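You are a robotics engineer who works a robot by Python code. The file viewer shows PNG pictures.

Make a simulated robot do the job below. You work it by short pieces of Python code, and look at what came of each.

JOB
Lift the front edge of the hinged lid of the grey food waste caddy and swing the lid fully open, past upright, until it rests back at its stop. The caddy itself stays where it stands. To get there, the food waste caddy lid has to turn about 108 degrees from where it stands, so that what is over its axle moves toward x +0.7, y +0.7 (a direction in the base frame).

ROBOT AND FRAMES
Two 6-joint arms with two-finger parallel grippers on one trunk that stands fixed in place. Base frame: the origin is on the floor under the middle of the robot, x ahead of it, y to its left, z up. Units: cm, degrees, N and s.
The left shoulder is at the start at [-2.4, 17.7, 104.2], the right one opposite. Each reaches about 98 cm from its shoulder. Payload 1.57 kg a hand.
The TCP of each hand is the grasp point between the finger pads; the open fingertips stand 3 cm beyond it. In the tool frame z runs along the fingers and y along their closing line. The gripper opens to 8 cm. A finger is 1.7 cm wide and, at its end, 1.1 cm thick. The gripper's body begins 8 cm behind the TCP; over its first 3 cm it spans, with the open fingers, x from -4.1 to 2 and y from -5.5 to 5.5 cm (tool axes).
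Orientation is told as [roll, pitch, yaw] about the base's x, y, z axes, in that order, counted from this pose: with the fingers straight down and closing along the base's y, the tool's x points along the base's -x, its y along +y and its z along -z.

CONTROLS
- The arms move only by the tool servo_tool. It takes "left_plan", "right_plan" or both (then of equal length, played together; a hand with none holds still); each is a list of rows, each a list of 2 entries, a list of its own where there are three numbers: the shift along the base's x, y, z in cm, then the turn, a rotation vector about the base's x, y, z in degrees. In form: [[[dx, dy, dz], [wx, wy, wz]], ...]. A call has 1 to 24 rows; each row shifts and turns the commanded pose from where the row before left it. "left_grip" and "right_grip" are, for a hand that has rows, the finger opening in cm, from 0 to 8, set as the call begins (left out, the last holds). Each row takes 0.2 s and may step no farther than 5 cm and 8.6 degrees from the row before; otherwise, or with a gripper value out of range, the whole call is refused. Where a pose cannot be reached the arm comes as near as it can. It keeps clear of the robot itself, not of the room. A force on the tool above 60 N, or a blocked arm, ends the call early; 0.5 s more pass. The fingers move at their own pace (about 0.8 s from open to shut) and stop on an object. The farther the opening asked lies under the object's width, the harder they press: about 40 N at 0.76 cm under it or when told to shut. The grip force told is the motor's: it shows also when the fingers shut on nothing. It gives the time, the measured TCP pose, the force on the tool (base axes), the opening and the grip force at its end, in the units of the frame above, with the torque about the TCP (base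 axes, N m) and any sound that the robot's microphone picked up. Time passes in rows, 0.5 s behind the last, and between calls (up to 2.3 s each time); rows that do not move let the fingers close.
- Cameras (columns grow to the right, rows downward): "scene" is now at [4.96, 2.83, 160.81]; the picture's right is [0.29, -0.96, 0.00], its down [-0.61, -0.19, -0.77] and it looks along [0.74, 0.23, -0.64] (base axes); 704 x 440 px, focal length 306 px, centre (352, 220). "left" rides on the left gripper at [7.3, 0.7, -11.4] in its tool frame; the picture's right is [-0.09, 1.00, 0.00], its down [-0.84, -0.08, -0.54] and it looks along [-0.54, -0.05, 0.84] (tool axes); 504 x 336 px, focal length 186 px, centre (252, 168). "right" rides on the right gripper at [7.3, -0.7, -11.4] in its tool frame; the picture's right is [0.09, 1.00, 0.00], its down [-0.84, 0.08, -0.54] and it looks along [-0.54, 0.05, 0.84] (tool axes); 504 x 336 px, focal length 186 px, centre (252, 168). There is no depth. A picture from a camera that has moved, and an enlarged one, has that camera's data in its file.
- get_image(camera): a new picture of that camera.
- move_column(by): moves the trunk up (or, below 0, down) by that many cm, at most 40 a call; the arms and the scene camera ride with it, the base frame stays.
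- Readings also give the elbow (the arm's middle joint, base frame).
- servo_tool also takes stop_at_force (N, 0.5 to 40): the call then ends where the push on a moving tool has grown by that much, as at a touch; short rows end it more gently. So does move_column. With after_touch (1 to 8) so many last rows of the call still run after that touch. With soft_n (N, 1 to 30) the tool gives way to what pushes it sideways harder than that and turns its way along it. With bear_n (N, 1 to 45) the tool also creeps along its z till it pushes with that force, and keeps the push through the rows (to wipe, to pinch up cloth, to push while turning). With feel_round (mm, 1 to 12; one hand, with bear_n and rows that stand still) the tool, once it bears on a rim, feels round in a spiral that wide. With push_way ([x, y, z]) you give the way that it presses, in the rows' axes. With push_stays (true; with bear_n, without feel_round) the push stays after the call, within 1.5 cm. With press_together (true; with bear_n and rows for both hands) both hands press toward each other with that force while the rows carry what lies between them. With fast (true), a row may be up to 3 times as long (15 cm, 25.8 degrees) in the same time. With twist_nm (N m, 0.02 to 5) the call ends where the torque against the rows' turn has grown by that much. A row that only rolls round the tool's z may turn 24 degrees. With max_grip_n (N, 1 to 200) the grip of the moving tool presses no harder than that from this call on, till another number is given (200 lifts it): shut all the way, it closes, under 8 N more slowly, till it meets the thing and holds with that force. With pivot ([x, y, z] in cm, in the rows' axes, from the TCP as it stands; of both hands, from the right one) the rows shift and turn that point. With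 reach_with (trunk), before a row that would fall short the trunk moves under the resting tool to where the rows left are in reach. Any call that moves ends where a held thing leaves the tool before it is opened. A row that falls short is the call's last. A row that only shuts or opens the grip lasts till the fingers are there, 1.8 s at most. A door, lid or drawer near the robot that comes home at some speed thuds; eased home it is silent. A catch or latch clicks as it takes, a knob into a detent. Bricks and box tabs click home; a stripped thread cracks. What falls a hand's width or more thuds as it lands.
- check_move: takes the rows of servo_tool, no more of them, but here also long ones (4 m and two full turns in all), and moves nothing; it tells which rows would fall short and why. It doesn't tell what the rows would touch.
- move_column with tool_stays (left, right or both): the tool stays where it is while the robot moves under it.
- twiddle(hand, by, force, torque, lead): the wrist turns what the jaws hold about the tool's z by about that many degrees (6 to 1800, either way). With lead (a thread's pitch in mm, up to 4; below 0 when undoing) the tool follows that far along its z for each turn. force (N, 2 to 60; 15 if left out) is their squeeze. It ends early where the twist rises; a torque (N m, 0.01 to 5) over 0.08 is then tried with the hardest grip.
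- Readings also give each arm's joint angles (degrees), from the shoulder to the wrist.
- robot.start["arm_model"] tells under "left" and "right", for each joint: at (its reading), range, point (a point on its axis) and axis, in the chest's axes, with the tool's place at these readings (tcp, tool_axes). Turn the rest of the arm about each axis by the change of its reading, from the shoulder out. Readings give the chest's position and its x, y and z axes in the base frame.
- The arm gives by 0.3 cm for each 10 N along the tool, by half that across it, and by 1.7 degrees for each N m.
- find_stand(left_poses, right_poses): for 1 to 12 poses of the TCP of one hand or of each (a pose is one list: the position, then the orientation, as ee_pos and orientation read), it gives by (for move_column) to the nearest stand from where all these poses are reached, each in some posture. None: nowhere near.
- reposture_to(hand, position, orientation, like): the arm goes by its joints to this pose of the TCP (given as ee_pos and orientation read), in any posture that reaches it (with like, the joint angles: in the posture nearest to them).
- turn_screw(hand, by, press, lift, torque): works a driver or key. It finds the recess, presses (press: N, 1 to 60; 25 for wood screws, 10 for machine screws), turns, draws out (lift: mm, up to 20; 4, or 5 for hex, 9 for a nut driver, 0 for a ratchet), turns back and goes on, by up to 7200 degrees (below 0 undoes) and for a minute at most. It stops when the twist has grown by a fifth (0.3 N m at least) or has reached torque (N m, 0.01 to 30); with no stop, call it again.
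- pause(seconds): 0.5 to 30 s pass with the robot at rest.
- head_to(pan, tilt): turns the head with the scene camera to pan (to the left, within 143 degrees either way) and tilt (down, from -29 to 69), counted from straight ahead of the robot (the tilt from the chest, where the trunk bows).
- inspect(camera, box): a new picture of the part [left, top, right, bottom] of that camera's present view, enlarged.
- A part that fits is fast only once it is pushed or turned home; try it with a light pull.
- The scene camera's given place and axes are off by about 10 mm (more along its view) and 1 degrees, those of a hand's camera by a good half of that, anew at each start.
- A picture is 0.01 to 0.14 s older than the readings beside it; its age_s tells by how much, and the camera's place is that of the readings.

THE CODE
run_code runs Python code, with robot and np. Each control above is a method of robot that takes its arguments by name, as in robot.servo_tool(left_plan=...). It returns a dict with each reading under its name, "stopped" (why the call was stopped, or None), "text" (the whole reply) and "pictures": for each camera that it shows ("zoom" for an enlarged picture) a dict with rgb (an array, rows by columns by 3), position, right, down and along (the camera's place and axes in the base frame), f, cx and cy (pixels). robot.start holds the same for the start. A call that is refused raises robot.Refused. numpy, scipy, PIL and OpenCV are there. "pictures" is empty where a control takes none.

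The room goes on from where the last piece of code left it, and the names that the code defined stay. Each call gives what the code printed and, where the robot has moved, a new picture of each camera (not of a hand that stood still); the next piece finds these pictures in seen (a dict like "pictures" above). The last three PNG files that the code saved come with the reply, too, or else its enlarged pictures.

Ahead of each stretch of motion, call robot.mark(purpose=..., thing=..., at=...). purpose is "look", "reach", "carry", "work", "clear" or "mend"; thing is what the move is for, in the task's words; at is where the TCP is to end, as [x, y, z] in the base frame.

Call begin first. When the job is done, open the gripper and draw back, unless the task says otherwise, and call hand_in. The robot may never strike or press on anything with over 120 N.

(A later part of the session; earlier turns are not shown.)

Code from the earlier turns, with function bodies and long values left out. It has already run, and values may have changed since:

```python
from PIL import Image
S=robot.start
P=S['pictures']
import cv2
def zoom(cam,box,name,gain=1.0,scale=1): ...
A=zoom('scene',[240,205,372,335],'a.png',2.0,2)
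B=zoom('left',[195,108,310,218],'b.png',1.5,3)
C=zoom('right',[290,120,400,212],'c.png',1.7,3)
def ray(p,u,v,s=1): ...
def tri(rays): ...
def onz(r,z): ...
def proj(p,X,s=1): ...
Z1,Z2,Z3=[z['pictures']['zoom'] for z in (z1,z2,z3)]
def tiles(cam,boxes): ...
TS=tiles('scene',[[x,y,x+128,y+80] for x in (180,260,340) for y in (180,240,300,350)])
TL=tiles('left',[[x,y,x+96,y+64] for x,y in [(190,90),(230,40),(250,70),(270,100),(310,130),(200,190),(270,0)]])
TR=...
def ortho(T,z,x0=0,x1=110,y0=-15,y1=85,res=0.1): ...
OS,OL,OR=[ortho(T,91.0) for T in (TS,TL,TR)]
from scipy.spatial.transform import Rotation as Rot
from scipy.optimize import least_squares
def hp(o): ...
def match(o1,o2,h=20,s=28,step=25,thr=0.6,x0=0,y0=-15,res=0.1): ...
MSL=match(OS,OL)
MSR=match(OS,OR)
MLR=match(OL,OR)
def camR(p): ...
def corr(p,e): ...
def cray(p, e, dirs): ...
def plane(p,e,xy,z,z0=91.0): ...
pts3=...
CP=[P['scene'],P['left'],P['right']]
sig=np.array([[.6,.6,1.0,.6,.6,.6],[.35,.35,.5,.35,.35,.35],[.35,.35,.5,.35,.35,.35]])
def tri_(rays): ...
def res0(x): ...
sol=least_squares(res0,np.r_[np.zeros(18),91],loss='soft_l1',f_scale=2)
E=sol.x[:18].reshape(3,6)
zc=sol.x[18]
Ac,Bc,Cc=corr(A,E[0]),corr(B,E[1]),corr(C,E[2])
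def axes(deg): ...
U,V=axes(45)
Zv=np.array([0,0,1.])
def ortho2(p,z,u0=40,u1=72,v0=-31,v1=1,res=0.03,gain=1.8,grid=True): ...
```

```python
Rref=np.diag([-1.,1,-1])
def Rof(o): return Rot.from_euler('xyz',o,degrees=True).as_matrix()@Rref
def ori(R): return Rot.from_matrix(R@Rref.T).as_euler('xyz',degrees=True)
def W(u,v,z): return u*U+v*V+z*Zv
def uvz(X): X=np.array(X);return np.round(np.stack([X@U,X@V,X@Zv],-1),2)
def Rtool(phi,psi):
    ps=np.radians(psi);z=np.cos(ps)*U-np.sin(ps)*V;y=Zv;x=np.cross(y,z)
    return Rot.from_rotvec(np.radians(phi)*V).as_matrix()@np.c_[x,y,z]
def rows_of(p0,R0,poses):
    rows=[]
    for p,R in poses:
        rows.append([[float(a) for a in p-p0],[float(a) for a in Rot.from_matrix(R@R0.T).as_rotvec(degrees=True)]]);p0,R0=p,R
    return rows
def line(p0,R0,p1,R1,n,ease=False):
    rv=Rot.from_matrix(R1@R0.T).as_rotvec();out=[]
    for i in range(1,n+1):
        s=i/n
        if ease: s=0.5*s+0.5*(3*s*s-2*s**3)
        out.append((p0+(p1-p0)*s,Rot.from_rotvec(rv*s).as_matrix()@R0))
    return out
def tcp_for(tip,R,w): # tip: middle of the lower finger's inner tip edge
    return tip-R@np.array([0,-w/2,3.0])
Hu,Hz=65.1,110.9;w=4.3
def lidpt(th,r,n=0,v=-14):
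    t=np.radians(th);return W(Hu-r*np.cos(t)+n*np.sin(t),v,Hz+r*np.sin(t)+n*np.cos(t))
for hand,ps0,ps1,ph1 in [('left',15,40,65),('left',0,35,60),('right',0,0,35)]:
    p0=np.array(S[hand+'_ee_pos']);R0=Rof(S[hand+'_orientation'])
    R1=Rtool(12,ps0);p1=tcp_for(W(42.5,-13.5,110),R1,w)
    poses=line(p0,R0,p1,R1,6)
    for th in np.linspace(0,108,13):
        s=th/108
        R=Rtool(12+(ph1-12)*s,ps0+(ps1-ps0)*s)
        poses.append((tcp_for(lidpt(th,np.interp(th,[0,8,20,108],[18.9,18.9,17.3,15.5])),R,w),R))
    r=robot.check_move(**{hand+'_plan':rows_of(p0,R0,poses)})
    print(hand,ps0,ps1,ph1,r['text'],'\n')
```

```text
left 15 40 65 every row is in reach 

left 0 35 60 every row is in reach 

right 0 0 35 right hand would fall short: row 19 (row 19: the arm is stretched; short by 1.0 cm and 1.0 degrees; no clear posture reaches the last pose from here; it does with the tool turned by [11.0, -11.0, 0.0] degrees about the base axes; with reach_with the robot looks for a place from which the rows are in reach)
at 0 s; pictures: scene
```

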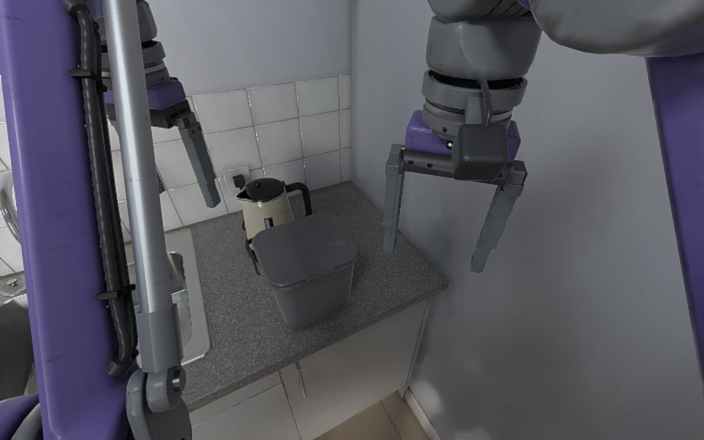

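```python
A2=zoom('scene',[292,255,362,299],'a2.png',2.2,2)
F1=zoom('left',[165,128,249,184],'f1.png',1.4,2)
F2=zoom('left',[265,122,349,178],'f2.png',1.4,2)
pL=np.array(S['left_ee_pos']);RL=Rof(S['left_orientation'])
for F,s in ((F1,-1),(F2,1)):
    X=np.array([pL+RL@np.array([x,s*4.01,3.0]) for x in (0.85,-0.85)])
    print(proj(F,X,2),proj(corr(F,E[1]),X,2))
```

```text
a2.png {'position': array([  4.96,   2.83, 160.81]), 'right': array([ 0.292, -0.956,  0.   ]), 'down': array([-0.608, -0.186, -0.772]), 'along': array([ 0.738,  0.226, -0.636]), 'f': np.float64(3064.4), 'cx': np.float64(602.0), 'cy': np.float64(-350.0), 'age_s': np.float64(0.016), 'rgb': (440, 704, 3)}
f1.png {'position': array([ 22.25,  35.33, 151.  ]), 'right': array([ 0.092,  0.996, -0.   ]), 'down': array([ 0.837, -0.077,  0.542]), 'along': array([ 0.54, -0.05, -0.84]), 'f': np.float64(1115.4), 'cx': np.float64(522.0), 'cy': np.float64(240.0), 'age_s': np.float64(0.014), 'rgb': (336, 504, 3)}
f2.png {'position': array([ 22.25,  35.33, 151.  ]), 'right': array([ 0.092,  0.996, -0.   ]), 'down': array([ 0.837, -0.077,  0.542]), 'along': array([ 0.54, -0.05, -0.84]), 'f': np.float64(1115.4), 'cx': np.float64(-78.0), 'cy': np.float64(276.0), 'age_s': np.float64(0.014), 'rgb': (336, 504, 3)}
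[[476.17955838 202.78452917]
 [527.54758966 406.56007932]] [[484.14671136 196.61117885]
 [534.71387962 404.43430922]]
[[411.24731787 181.1350086 ]
 [400.38818249 395.21111469]] [[435.63267324 175.93456804]
 [422.83311259 393.79100825]]
at 0 s; pictures: a2.png, f1.png, f2.png
```

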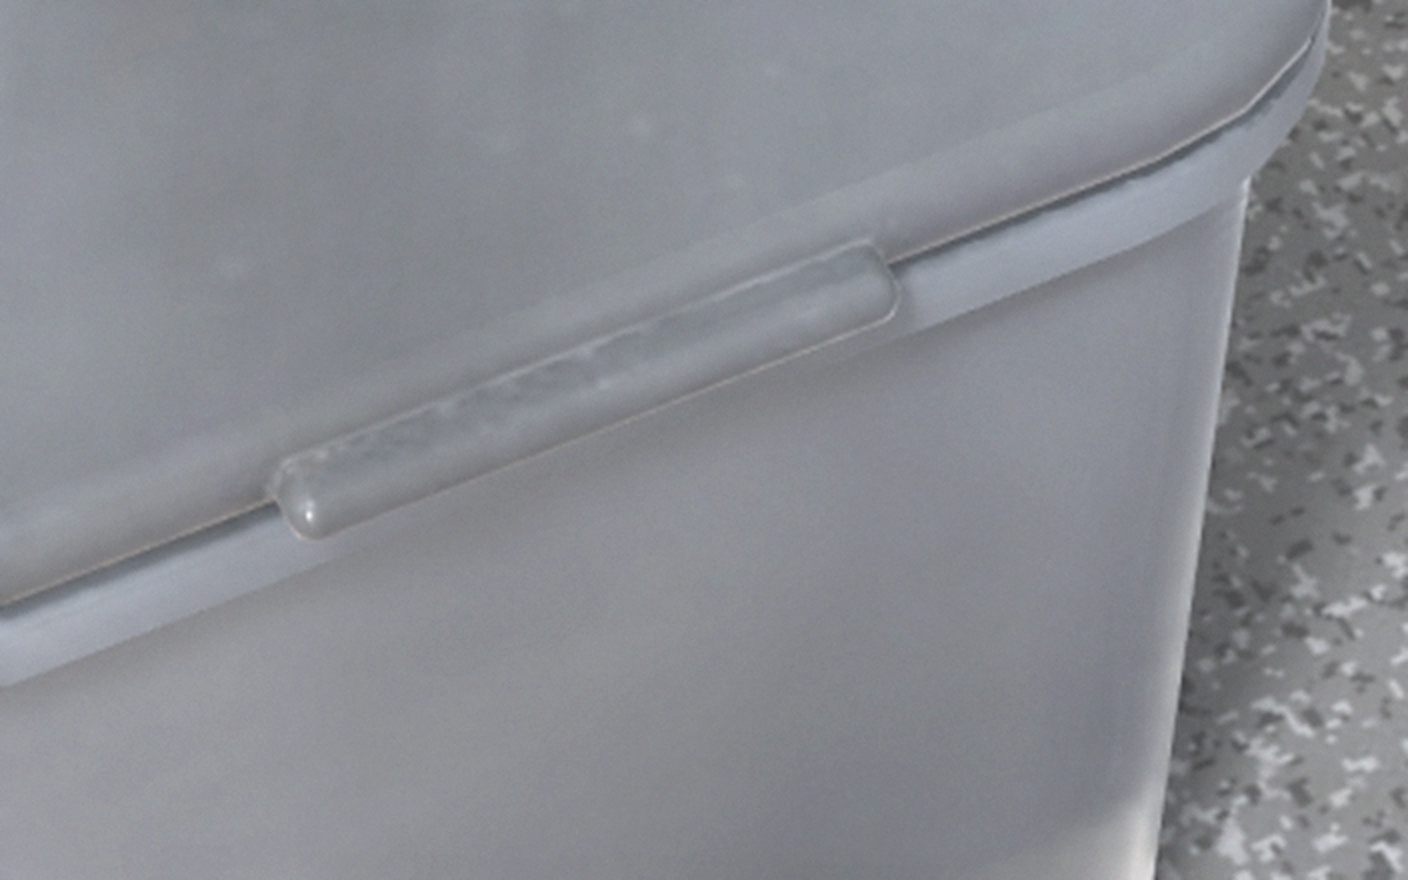

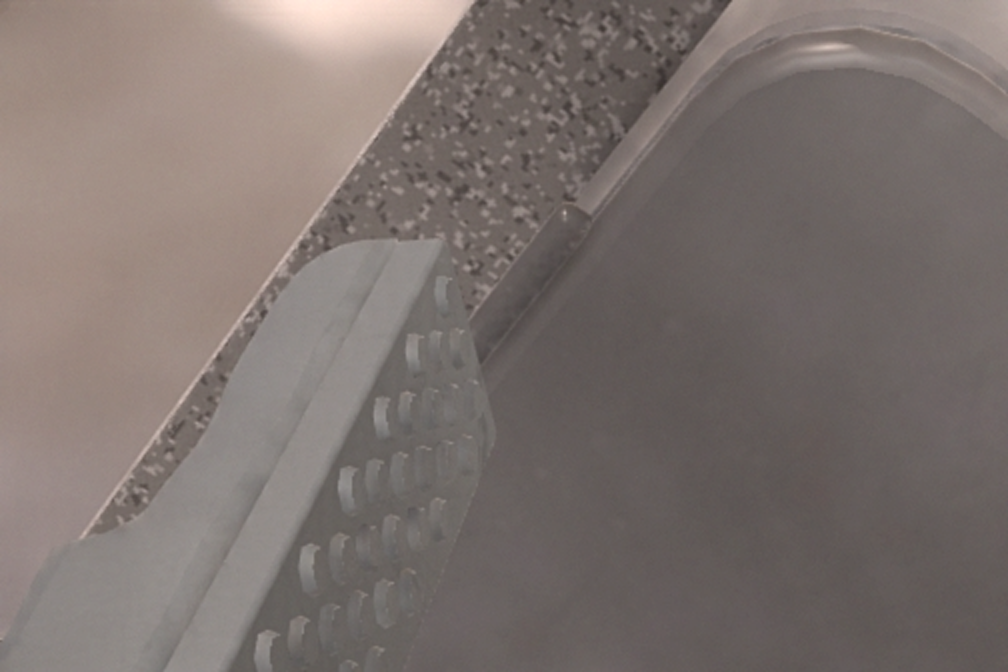

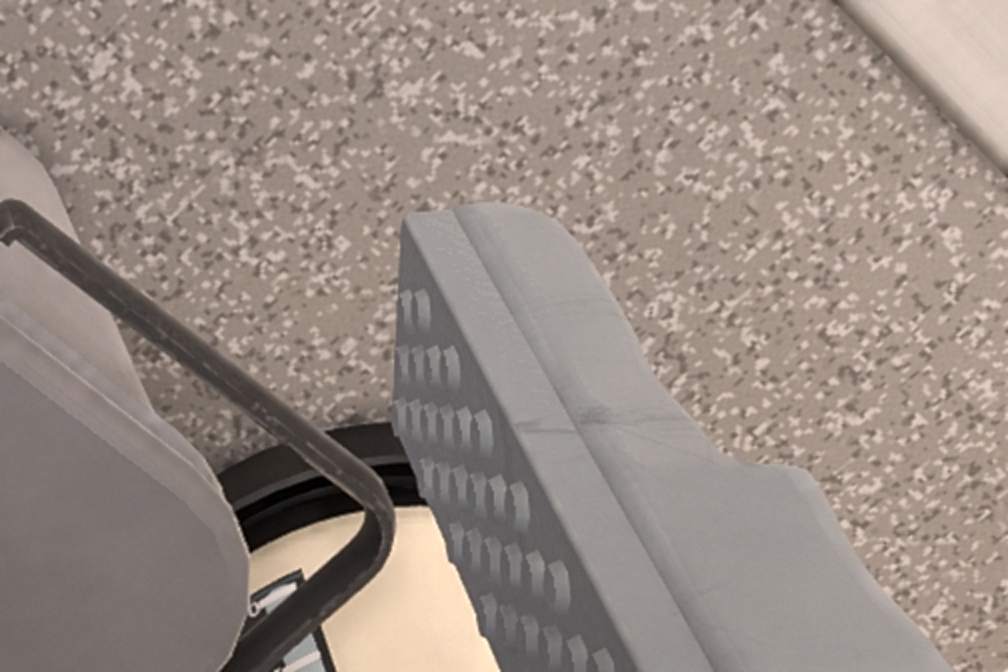

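```python
def state(r,h='left'):
    return np.array(r[h+'_ee_pos']),Rof(r[h+'_orientation']),r[h+'_gripper_width']
def tip_of(p,R,w,s=-1): return p+R@np.array([0,s*w/2,3.0])
R1=Rtool(12,10);p1=tcp_for(W(43.3,-14.0,109.8),R1,w)
rows=rows_of(pL,RL,line(pL,RL,p1,R1,16,ease=True))
print(max(np.linalg.norm(a) for a,b in rows),max(np.linalg.norm(b) for a,b in rows),p1,ori(R1))
c=robot.check_move(left_plan=rows);print(c['text'])
assert 'every row is in reach' in c['text']
robot.mark(purpose='reach',thing='front edge of the food waste caddy lid',at=[float(a) for a in p1])
r1=robot.servo_tool(left_plan=rows,left_grip=w)
print(r1['text']);print(uvz(tip_of(*state(r1))))
```

```text
2.5153144060666457 7.160146525276605 [ 38.42149802  19.35923497 112.51727648] [ 78.17713805  -2.06902704 -54.78574662]
every row is in reach
time_s: 3.8
left_ee_pos: [38.42, 19.29, 112.41]
left_orientation: [78.0, -2.2, -54.7]
left_contact_force: [0.9, 0.5, 0.4]
left_moment: [0.0, 0.03, -0.02]
left_gripper_width: 4.33
left_finger_force: 0.0
left_joint angles: [-25.7, -19.9, 0.0, 124.1, -80.6, 60.3, 0.2]
left_elbow: [-10.62, 22.62, 137.15]
right_ee_pos: [28.59, 1.69, 139.63]
right_orientation: [0.1, 0.1, 0.0]
right_contact_force: [0.0, -0.2, 0.5]
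right_moment: [-0.01, 0.0, -0.03]
right_gripper_width: 8.0
right_finger_force: 0.1
right_joint angles: [-36.3, 6.4, 0.0, 36.5, -2.7, 86.3, 36.3]
right_elbow: [3.35, -15.47, 137.96]
left joints allow a turn about the tool's z of: [170.0, -170.0]
trunk travel left (down, up): [-32.1, 0.6]
chest position: [-5.4, -0.04, 104.39]
chest axes: [[0.9968, 0.0, -0.0795], [0.0, 1.0, -0.0001], [0.0795, 0.0001, 0.9968]]
head pan, tilt: [17.0, 39.5]
[ 43.24 -14.05 109.67]
at 4 s; pictures: scene, left
```

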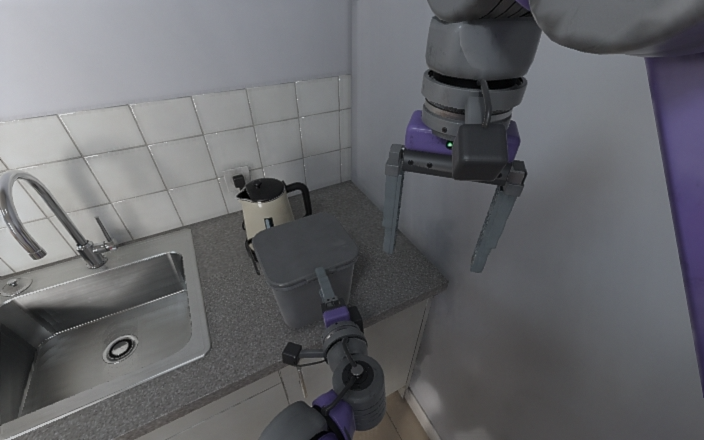

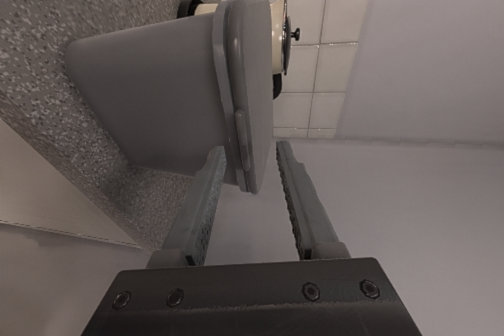

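```python
G=zoom('left',[185,100,311,184],'g.png',1.9,3)
G2=zoom('left',[130,0,370,200],'g2.png',1.9,3)
A3=zoom('scene',[282,255,372,311],'a3.png',2.2,2)
p,R,ww=state(r1)
for s in (-1,1):
    X=np.array([p+R@np.array([x,s*ww/2,3.0]) for x in (0.85,-0.85)])
    print(proj(corr(G,E[1]),X,3),proj(corr(A3,E[0]),X,2))
print(proj(corr(G,E[1]),[W(45.8,-11.4,111.1),W(45.8,-18.2,111.1)],3))
```

```text
g.png {'position': array([ 25.09,  19.07, 115.19]), 'right': array([0.199, 0.076, 0.977]), 'down': array([ 0.035, -0.997,  0.07 ]), 'along': array([ 0.979,  0.02 , -0.201]), 'f': np.float64(743.6), 'cx': np.float64(268.0), 'cy': np.float64(272.0), 'age_s': np.float64(0.034), 'rgb': (336, 504, 3)}
g2.png {'position': array([ 25.09,  19.07, 115.19]), 'right': array([0.199, 0.076, 0.977]), 'down': array([ 0.035, -0.997,  0.07 ]), 'along': array([ 0.979,  0.02 , -0.201]), 'f': np.float64(312.3), 'cx': np.float64(255.4), 'cy': np.float64(282.2), 'age_s': np.float64(0.034), 'rgb': (336, 504, 3)}
a3.png {'position': array([  4.92,   2.85, 160.81]), 'right': array([ 0.292, -0.956,  0.   ]), 'down': array([-0.608, -0.186, -0.772]), 'along': array([ 0.739,  0.225, -0.635]), 'f': np.float64(2397.0), 'cx': np.float64(547.6), 'cy': np.float64(-272.8), 'age_s': np.float64(0.036), 'rgb': (440, 704, 3)}
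[[493.73327866 508.5894033 ]
 [530.98385896 718.93933443]] [[588.91444166 564.78893277]
 [715.0845332  529.48101334]]
[[1116.03263914  457.5798592 ]
 [1118.91021584  673.30965311]] [[537.90980616 302.1799833 ]
 [668.64125224 267.24915014]]
[[744.80679678 108.19457463]
 [820.43124978 814.89394474]]
at 4 s; pictures: g.png, g2.png, a3.png
```

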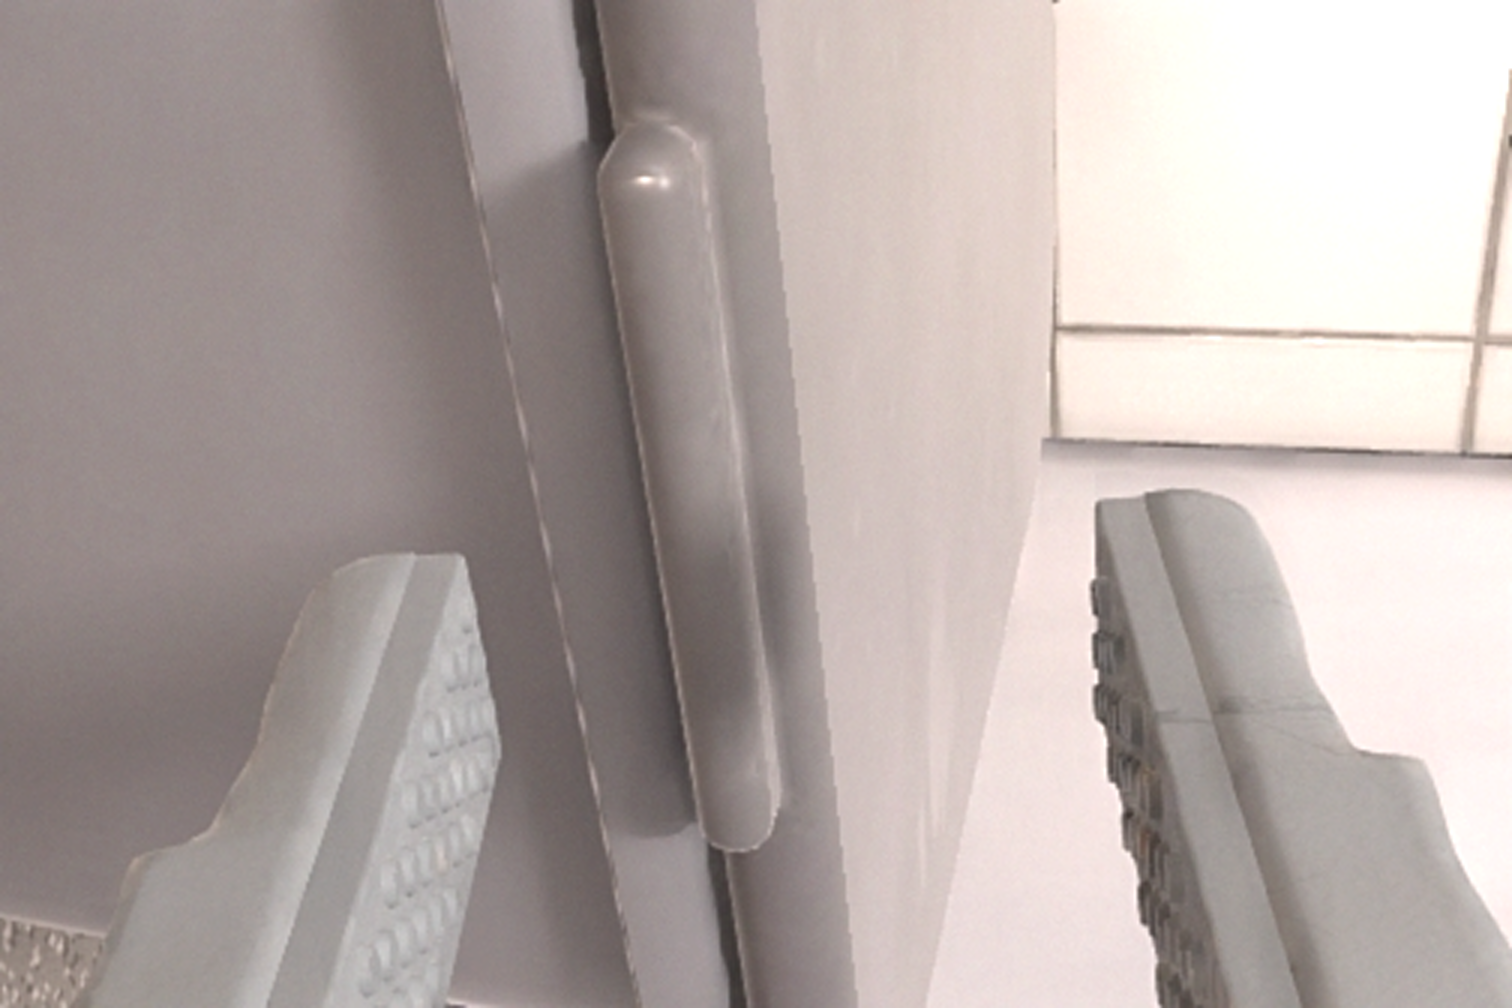

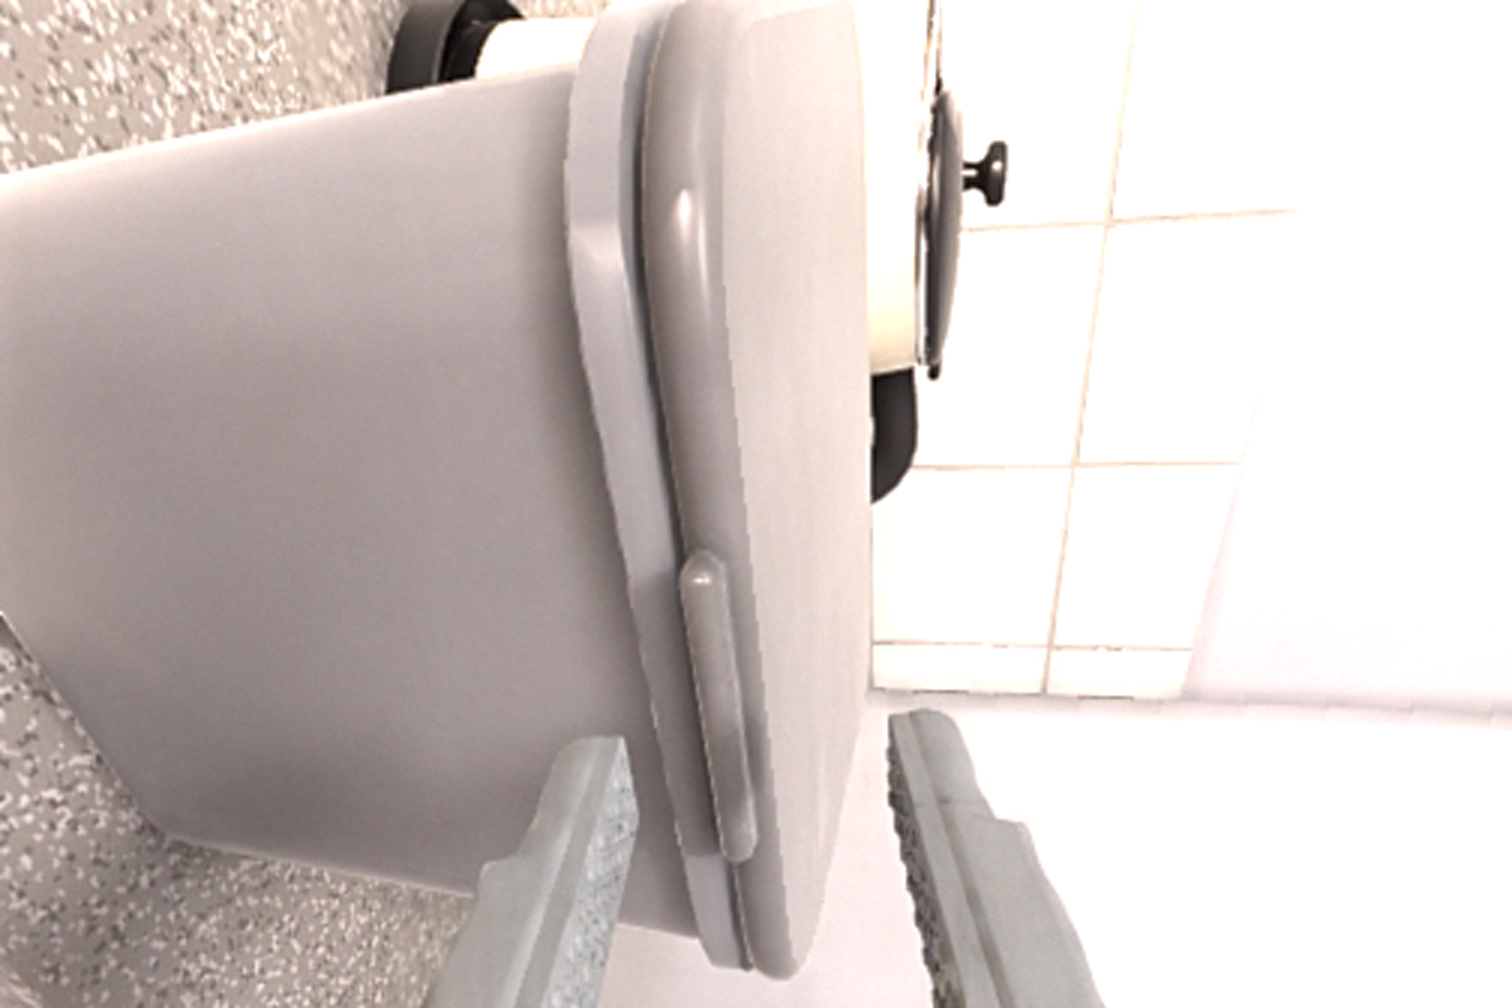

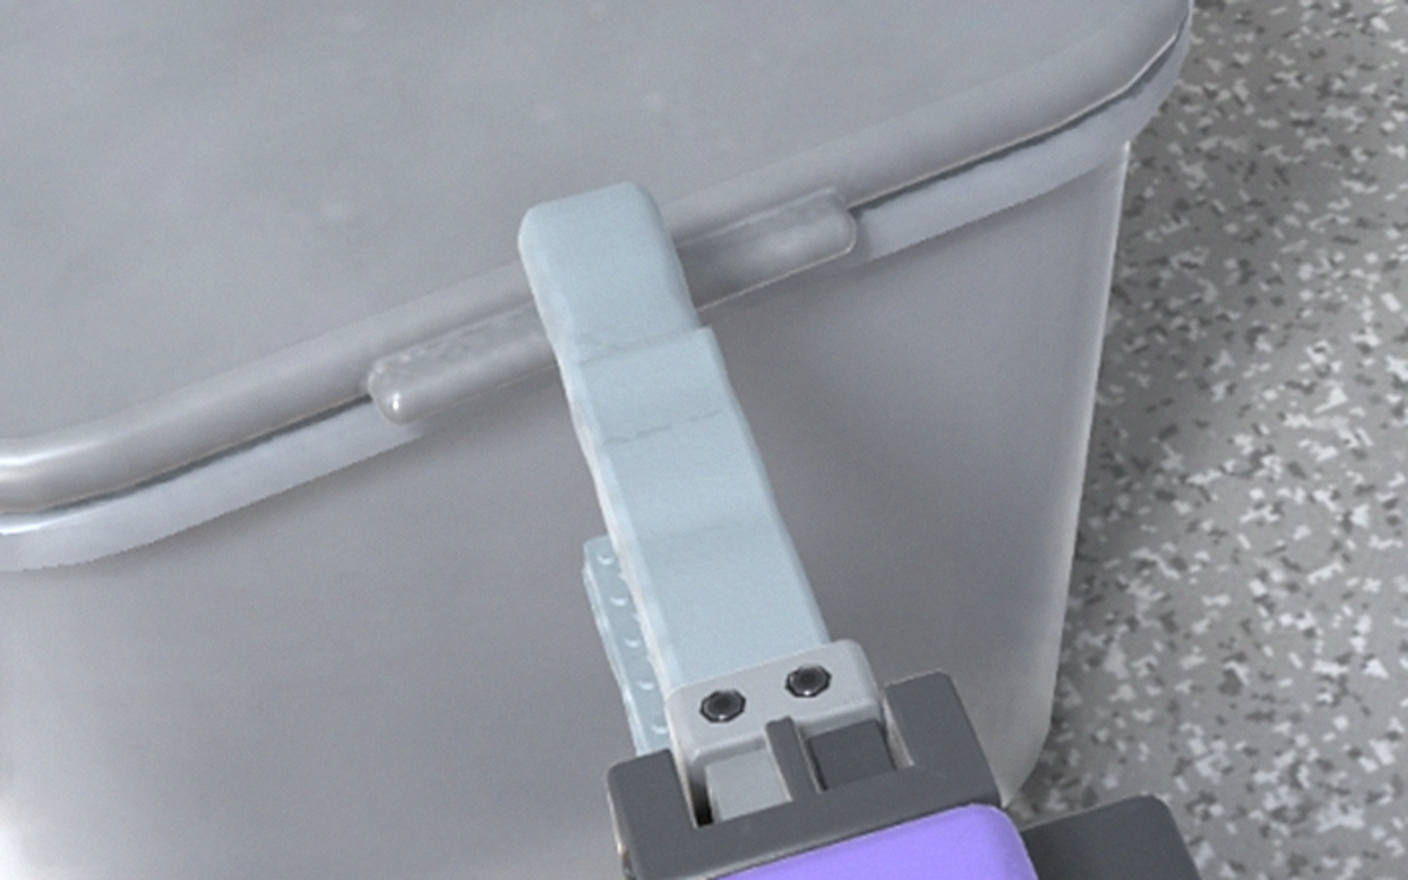

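```python
pR=np.array(S['right_ee_pos']);RR=Rof(S['right_orientation'])
p1m,R1m,w1=state(r1)
# known points: (cam idx, pic, scale, (u,v), tool pose, tool xy)
known=[(1,F1,2,(443,239),(pL,RL),(0.85,-4.0)),(1,F1,2,(495,440),(pL,RL),(-0.85,-4.0)),
       (1,F2,2,(403,215),(pL,RL),(0.85,4.0)),(1,F2,2,(393,428),(pL,RL),(-0.85,4.0)),
       (1,G,3,(464,553),(p1m,R1m),(0.85,-2.165)),(1,G,3,(502,760),(p1m,R1m),(-0.85,-2.165)),(1,G,3,(1096,500),(p1m,R1m),(0.85,2.165)),
       (0,A3,2,(584,543),(p1m,R1m),(0.85,-2.165)),
       (2,C,3,(302,303),(pR,RR),(0.85,4.0)),(2,C,3,(249,489),(pR,RR),(-0.85,4.0)),
       (0,A,2,(1291,332),(pR,RR),(0.85,4.0))]
free=[[(0,A2,2,(317,510)),(1,G,3,(647,183)),(1,F1,2,(571,220))],
      [(0,A2,2,(870,291)),(1,G,3,(737,815))],
      [(0,Z1,1,(226,54)),(1,Z2,1,(388,287)),(2,Z3,1,(358,294)),(1,G2,3,(996,173))]]
def res1(x):
    E=x[:18].reshape(3,6);tz=x[19];dy=x[20]
    r=[res0(x[:19]),[(tz-3)/0.2,dy/0.05]]
    for i,pic,s,(u,v),(p,R),(tx,ty) in known:
        o,d=ray(corr(pic,E[i]),u,v,s);X=p+R@np.array([tx,ty+np.sign(ty)*dy,tz])
        r.append(np.cross(X-o,d)/(0.08 if i==0 else 0.03))
    for k,pt in enumerate(free):
        rs=[ray(corr(pic,E[i]),u,v,s) for i,pic,s,(u,v) in pt];X=tri_(rs)
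        for o,d in rs: r.append(np.cross(X-o,d)/(0.06 if k<2 else 0.2))
    return np.concatenate(r)
sol1=least_squares(res1,np.r_[sol.x,3,0],loss='soft_l1',f_scale=2)
E=sol1.x[:18].reshape(3,6);print(np.round(E,2),sol1.x[18:]);print(np.round(sol1.fun[-60:],1))
for pt in free:
    X,e=tri([ray(corr(pic,E[i]),u,v,s) for i,pic,s,(u,v) in pt]);print(uvz(X),e)
# edges along V: intersect in the u-z plane
def edge(obs):
    M=[];b=[]
    for i,pic,s,(u,v) in obs:
        o,d=ray(corr(pic,E[i]),u,v,s);n=np.array([-d[2],d@U]);n/=np.linalg.norm(n)
        M.append(n);b.append(n@np.array([o@U,o[2]]))
    x=np.linalg.lstsq(np.array(M),np.array(b),rcond=None)[0]
    return np.round(x,2),np.round(np.array(M)@x-b,2)
print('band bottom',edge([(0,A2,2,(1100,258)),(1,G,3,(530,470))]))
print('band top',edge([(0,A2,2,(1000,238)),(1,G,3,(722,950))]))
print('lid top flat edge',edge([(0,A2,2,(100,477)),(1,G,3,(800,440))]))
print('lid back top edge',edge([(0,A,2,(600,108)),(1,B,3,(880,795)),(1,G,3,(1050,200))]))
Ac,Bc,Cc=corr(A,E[0]),corr(B,E[1]),corr(C,E[2])
print('pivot',uvz(tri([ray(Ac,381,466,2),ray(Bc,875,297,3)])[0]))
print('tab front',uvz(onz(ray(corr(F1,E[1]),515,260,2),110.7)),'lid front',uvz(onz(ray(corr(F1,E[1]),630,170,2),110.7)))
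print('tip corners',[uvz(p1m+R1m@np.array([x,-2.165,sol1.x[19]])) for x in (.85,-.85)])
```

```text
[[-0.29  0.64 -0.57  0.19 -0.43 -0.43]
 [ 0.04 -0.08  0.05  0.42  0.25 -0.25]
 [-0.4  -0.06 -0.45  0.34 -0.21 -0.06]] [9.09902980e+01 2.85390859e+00 4.50303671e-02]
[-1.7 -0.6 -0.6 -1.5  0.3 -1.  -1.   0.9 -0.3 -0.7  1.3 -0.1 -0.1 -1.5
 -0.8 -0.2 -1.5 -0.7  0.2 -1.2 -0.1  0.1 -0.6 -0.1  0.6  0.9  0.6 -0.2
 -0.6 -0.3 -0.2  0.6 -0.1 -0.5  0.7 -0.1  0.1 -0.9 -0.7  1.1  0.1  0.5
  0.1 -0.   0.1 -0.   0.  -0.1  0.   0.1  0.1  0.4 -0.3  0.3 -0.7  0.5
 -0.2  0.3 -0.3 -0.1]
[ 46.05 -11.79 110.41] [0.05, 0.07, 0.07]
[ 45.98 -18.15 110.51] [0.01, 0.01]
[ 81.32 -10.87 114.73] [0.03, 0.11, 0.17, 0.09]
band bottom (array([ 46.58, 108.89]), array([-0.,  0.]))
band top (array([ 46.45, 110.  ]), array([0., 0.]))
lid top flat edge (array([ 46.72, 111.27]), array([0., 0.]))
lid back top edge (array([ 65.69, 111.07]), array([ 0.09, -0.07, -0.04]))
pivot [ 56.    -3.36 106.8 ]
tab front [ 45.69 -13.06 110.7 ] lid front [ 46.34  -9.94 110.7 ]
tip corners [array([ 43.24, -13.19, 109.67]), array([ 42.95, -14.86, 109.73])]
at 4 s; pictures: none, as the robot has not moved
```

```python
TZ=2.87
def tcp_for(tip,R,w): return tip-R@np.array([0,-w/2,TZ])
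def corners(r):
    p,R,ww=state(r)
    return uvz([p+R@np.array([x,s*ww/2,TZ]) for s in(-1,1) for x in (.85,-.85)])
steps=[0.7,0.8,0.7,0.5,0.3]
p2=p1+U*sum(steps)
robot.mark(purpose='reach',thing='front edge of the food waste caddy lid',at=[float(a) for a in p2])
r2=robot.servo_tool(left_plan=[[[float(a) for a in U*s],[0,0,0]] for s in steps],stop_at_force=4)
def show(r):
    print(r['stopped'],r['time_s'],r['left_ee_pos'],r['left_orientation'],'F',r['left_contact_force'],'M',r['left_moment'],r['left_gripper_width'],r['left_joint angles']);print(corners(r))
    print([l for l in r['text'].split('\n') if not l.startswith(('left','right','chest','trunk','head','time'))])
show(r2)
G3=zoom('left',[185,100,311,184],'g.png',1.9,2)
A4=zoom('scene',[282,245,372,301],'a3.png',2.2,2)
```

```text
None 5.4 [40.65, 21.39, 112.4] [78.0, -2.3, -54.7] F [-0.3, -1.1, 0.3] M [-0.01, 0.03, -0.01] 4.33 [-19.2, -17.5, 0.0, 124.7, -79.8, 53.9, -1.1]
[[ 46.32 -13.29 109.65]
 [ 46.03 -14.96 109.72]
 [ 47.23 -13.27 113.89]
 [ 46.95 -14.94 113.95]]
[]
g.png {'position': array([ 27.15,  21.24, 115.27]), 'right': array([0.199, 0.075, 0.977]), 'down': array([ 0.036, -0.997,  0.069]), 'along': array([ 0.979,  0.021, -0.202]), 'f': np.float64(743.6), 'cx': np.float64(268.0), 'cy': np.float64(272.0), 'age_s': np.float64(0.026), 'rgb': (336, 504, 3)}
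a3.png {'position': array([  4.96,   2.83, 160.81]), 'right': array([ 0.292, -0.956,  0.   ]), 'down': array([-0.608, -0.186, -0.772]), 'along': array([ 0.738,  0.226, -0.636]), 'f': np.float64(2397.0), 'cx': np.float64(547.6), 'cy': np.float64(-194.6), 'age_s': np.float64(0.027), 'rgb': (440, 704, 3)}
at 5 s; pictures: scene, left, g.png, a3.png
```

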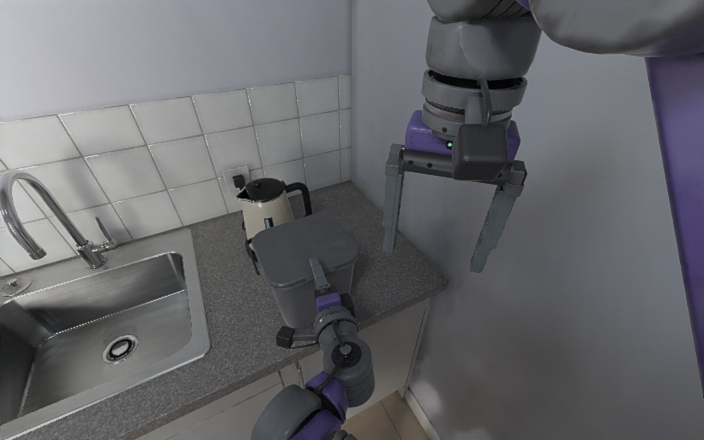

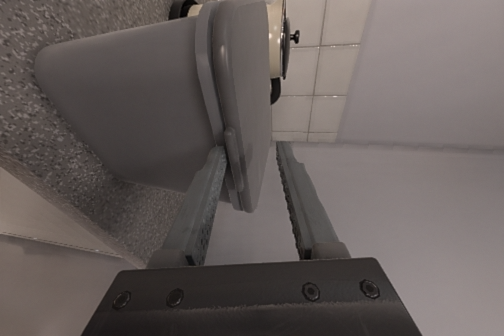

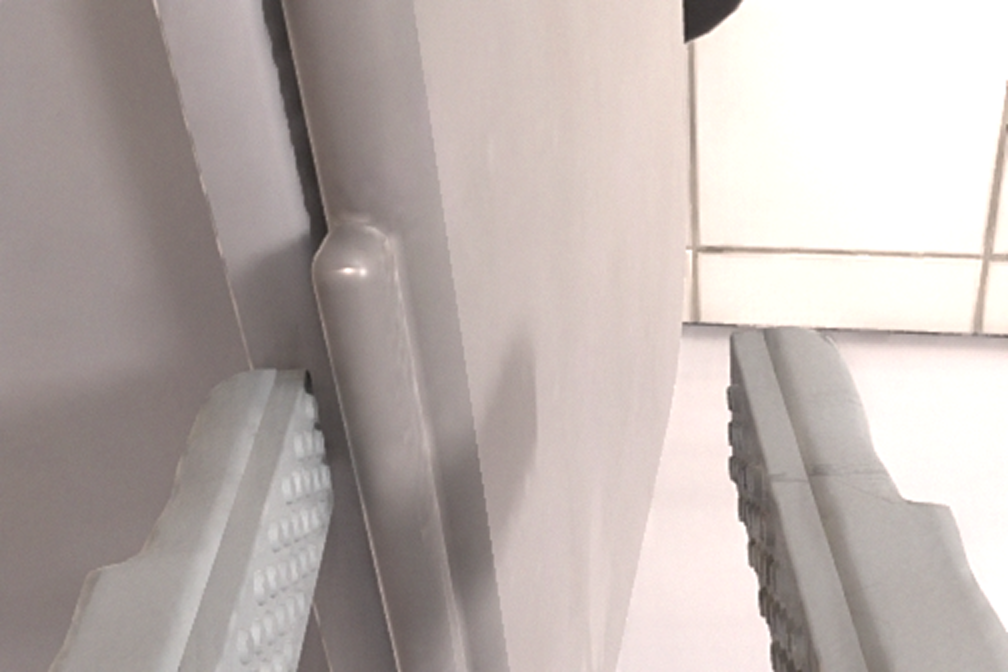

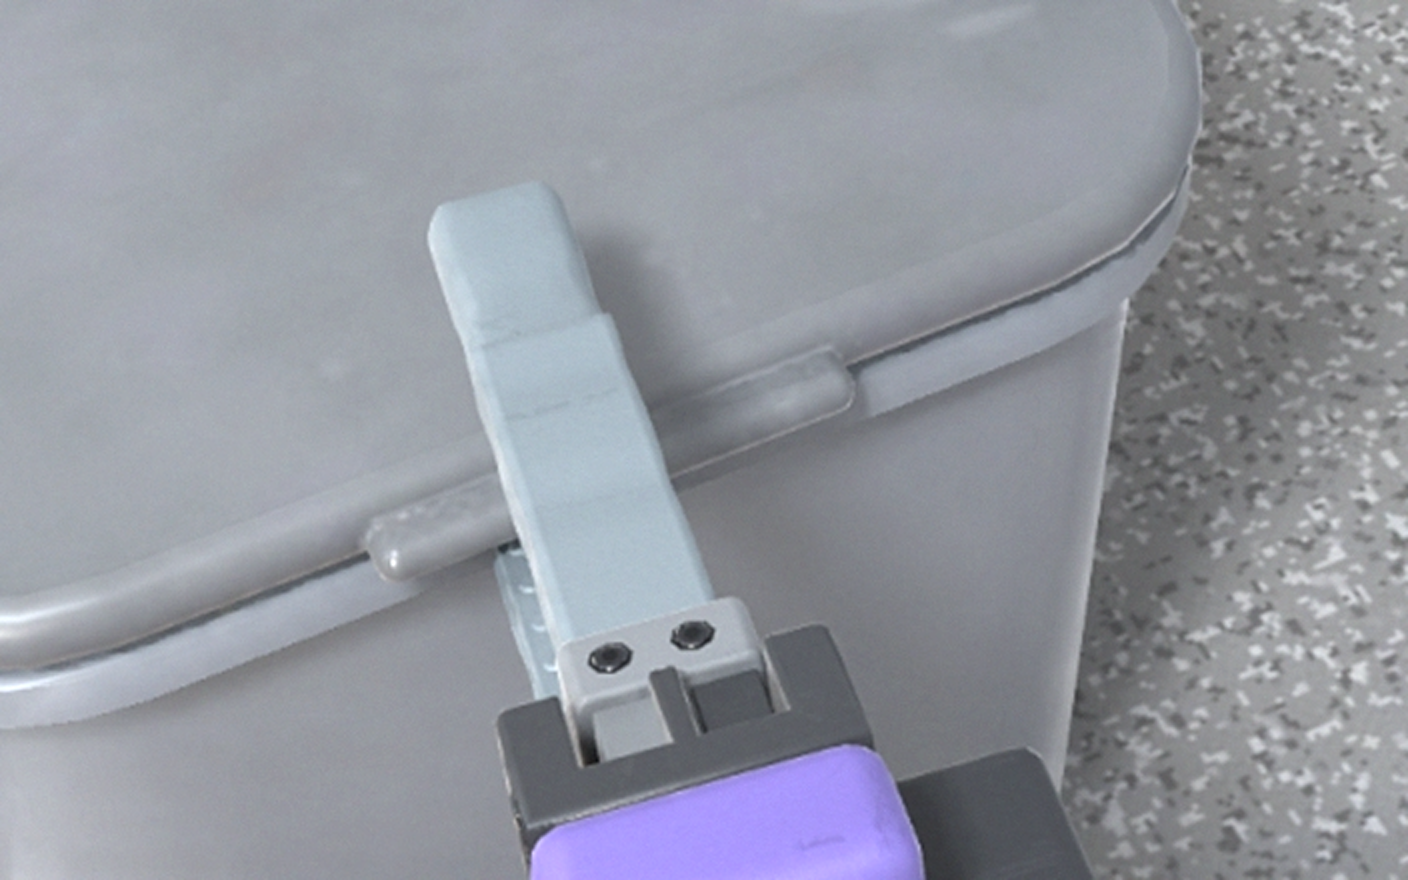

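```python
X,e=tri([ray(corr(G3,E[1]),350,270,2),ray(corr(G,E[1]),647,183,3),ray(corr(A2,E[0]),317,510,2)]);print(uvz(X),e)
assert abs(X@U-46.05)<0.2
dz=[0.3,0.4,0.4,0.4,0.5,0.5,0.5];du=[0.05,0.03,0.0,0.02,0.08,0.15,0.2]
rows=[[[float(a) for a in U*b+Zv*c],[0,0,0]] for b,c in zip(du,dz)]
p3=p2+U*sum(du)+Zv*sum(dz)
robot.mark(purpose='work',thing='food waste caddy lid',at=[float(a) for a in p3])
r3=robot.servo_tool(left_plan=rows,stop_at_force=10)
show(r3)
G4=zoom('left',[150,60,360,200],'g.png',1.9,2)
A5=zoom('scene',[240,205,372,335],'a3.png',2.0,2)
```

```text
[ 45.93 -11.75 110.51] [0.05, 0.03, 0.02]
None 7.2 [40.8, 21.82, 115.55] [77.9, -2.2, -54.7] F [-0.3, -1.3, -1.2] M [-0.03, 0.02, 0.0] 4.32 [-18.5, -22.1, 0.0, 116.1, -79.6, 53.2, -1.3]
[[ 46.72 -13.08 112.81]
 [ 46.44 -14.76 112.87]
 [ 47.64 -13.08 117.03]
 [ 47.36 -14.75 117.09]]
[]
g.png {'position': array([ 27.34,  21.43, 118.41]), 'right': array([0.2  , 0.076, 0.977]), 'down': array([ 0.036, -0.997,  0.07 ]), 'along': array([ 0.979,  0.021, -0.202]), 'f': np.float64(446.2), 'cx': np.float64(244.8), 'cy': np.float64(259.2), 'age_s': np.float64(0.033), 'rgb': (336, 504, 3)}
a3.png {'position': array([  4.95,   2.82, 160.81]), 'right': array([ 0.292, -0.956,  0.   ]), 'down': array([-0.608, -0.186, -0.772]), 'along': array([ 0.738,  0.226, -0.636]), 'f': np.float64(1037.2), 'cx': np.float64(507.7), 'cy': np.float64(50.8), 'age_s': np.float64(0.035), 'rgb': (440, 704, 3)}
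at 7 s; pictures: scene, left, g.png, a3.png
```

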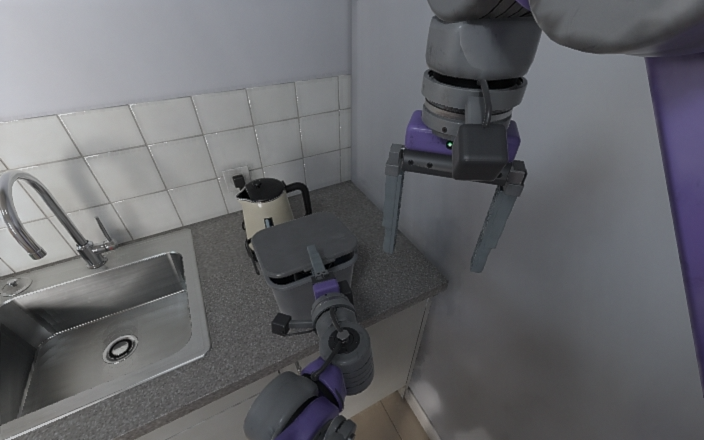

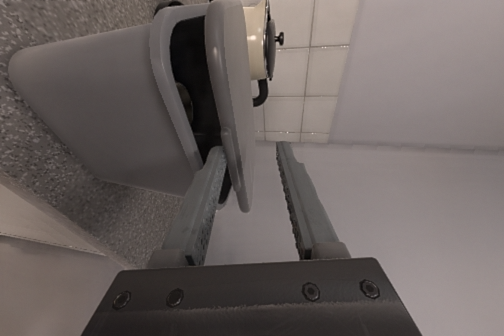

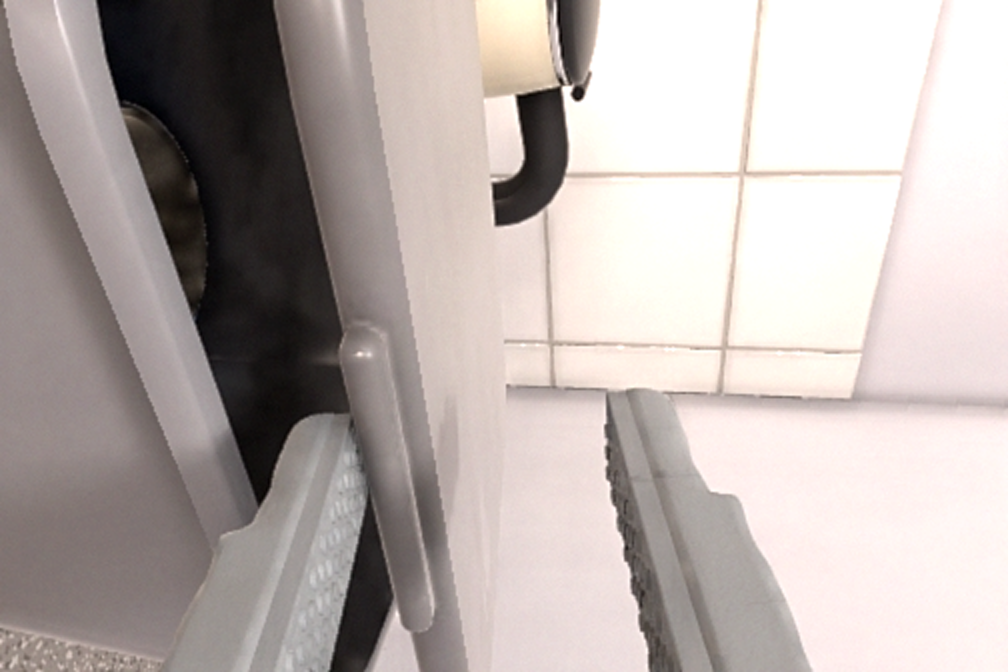

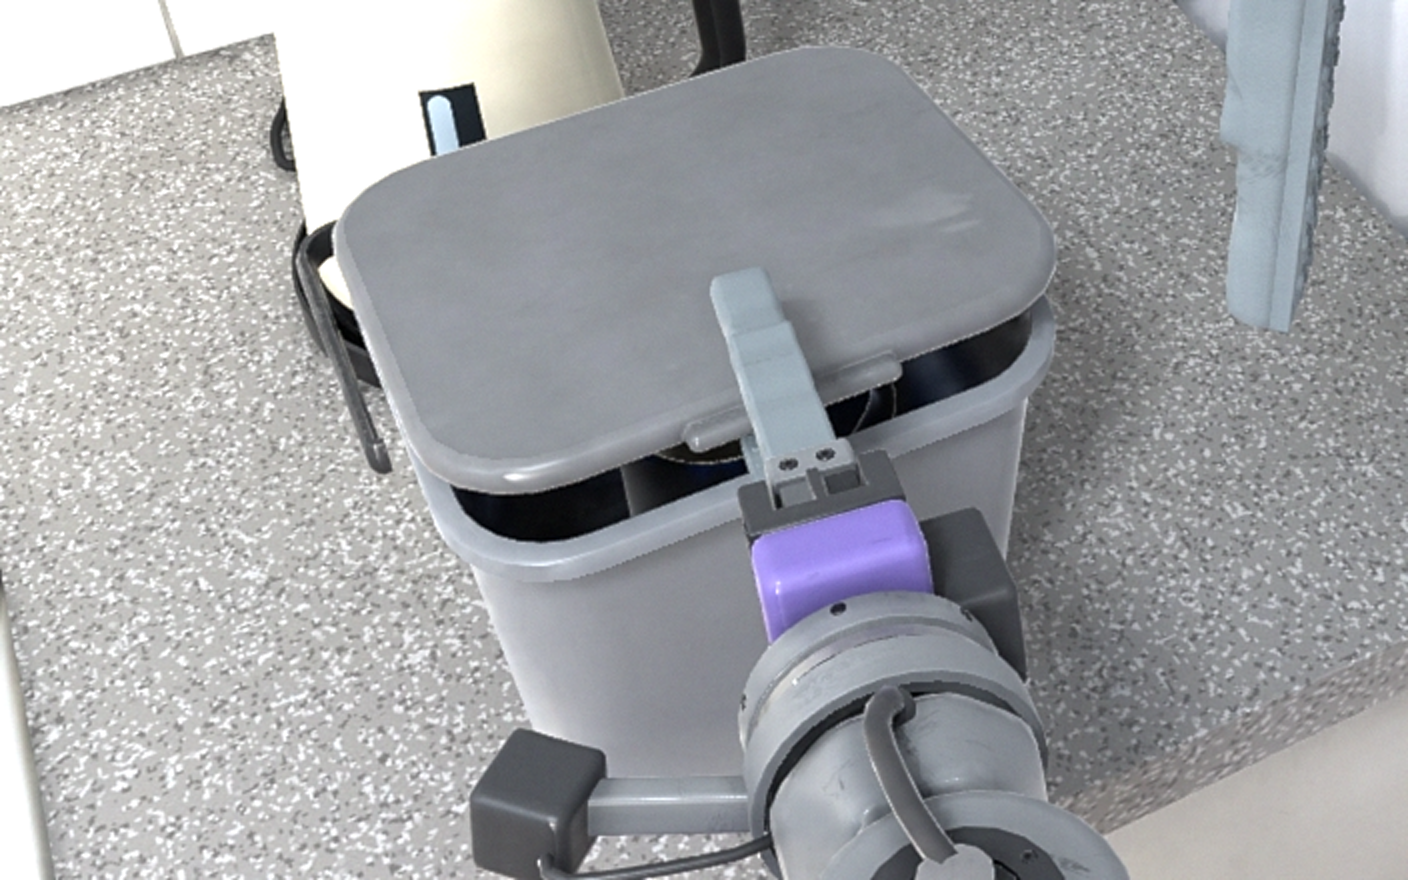

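```python
Hu,Hz=65.7,110.3
tip3=p3+R1@np.array([0,-w/2,TZ]);t=uvz(tip3);print(t)
th0=np.degrees(np.arctan2(t[2]-Hz,Hu-t[0]));r0=np.hypot(t[2]-Hz,Hu-t[0]);print(th0,r0)
def pose_at(th):
    s=(th-th0)/(108-th0)
    R=Rtool(12+54*s,10+28*s)
    rr=np.interp(th,[th0,25,55,88,108],[r0,18.2,17.0,15.7,15.3])
    return tcp_for(lidpt(th,rr,0,-14.0),R,w),R
full=[pose_at(a) for a in np.linspace(th0,110,20)[1:]]
pe,Re=full[-1];full.append((pe-Re[:,2]*10,Re))
c=robot.check_move(left_plan=rows_of(p3,R1,full));print(c['text'])
assert 'every row is in reach' in c['text']
ss=np.linspace(0,1,17)[1:];ss=0.5*ss+0.5*(3*ss**2-2*ss**3)
poses=[pose_at(th0+(55-th0)*s) for s in ss]
rows=rows_of(p3,R1,poses);p4,R4=poses[-1]
robot.mark(purpose='work',thing='food waste caddy lid',at=[float(a) for a in p4])
r4=robot.servo_tool(left_plan=rows)
show(r4);print(p4,ori(R4))
G5=zoom('left',[150,60,360,200],'g.png',1.9,2)
A6=zoom('scene',[215,160,375,335],'a3.png',2.0,2)
```

```text
[ 46.7  -13.98 112.83]
7.584766829436518 19.167704609577015
every row is in reach
None 10.9 [48.1, 29.86, 127.46] [54.6, -14.2, -63.9] F [-1.7, -1.2, 0.2] M [-0.01, 0.06, 0.02] 4.31 [13.4, -17.4, 0.0, 80.3, -3.6, 29.8, -67.2]
[[ 56.15 -13.26 123.94]
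 [ 55.62 -14.82 124.35]
 [ 58.79 -13.26 127.34]
 [ 58.26 -14.82 127.76]]
[]
[ 48.10721687  29.90854667 127.53687806] [ 54.81147554 -13.88749991 -63.79803257]
g.png {'position': array([ 36.15,  33.95, 132.75]), 'right': array([0.47 , 0.352, 0.81 ]), 'down': array([-0.107, -0.888,  0.448]), 'along': array([ 0.876, -0.297, -0.379]), 'f': np.float64(446.2), 'cx': np.float64(244.8), 'cy': np.float64(259.2), 'age_s': np.float64(0.037), 'rgb': (336, 504, 3)}
a3.png {'position': array([  4.97,   2.84, 160.81]), 'right': array([ 0.292, -0.956,  0.   ]), 'down': array([-0.608, -0.186, -0.772]), 'along': array([ 0.738,  0.226, -0.636]), 'f': np.float64(770.5), 'cx': np.float64(495.3), 'cy': np.float64(150.9), 'age_s': np.float64(0.039), 'rgb': (440, 704, 3)}
at 11 s; pictures: scene, left, g.png, a3.png
```

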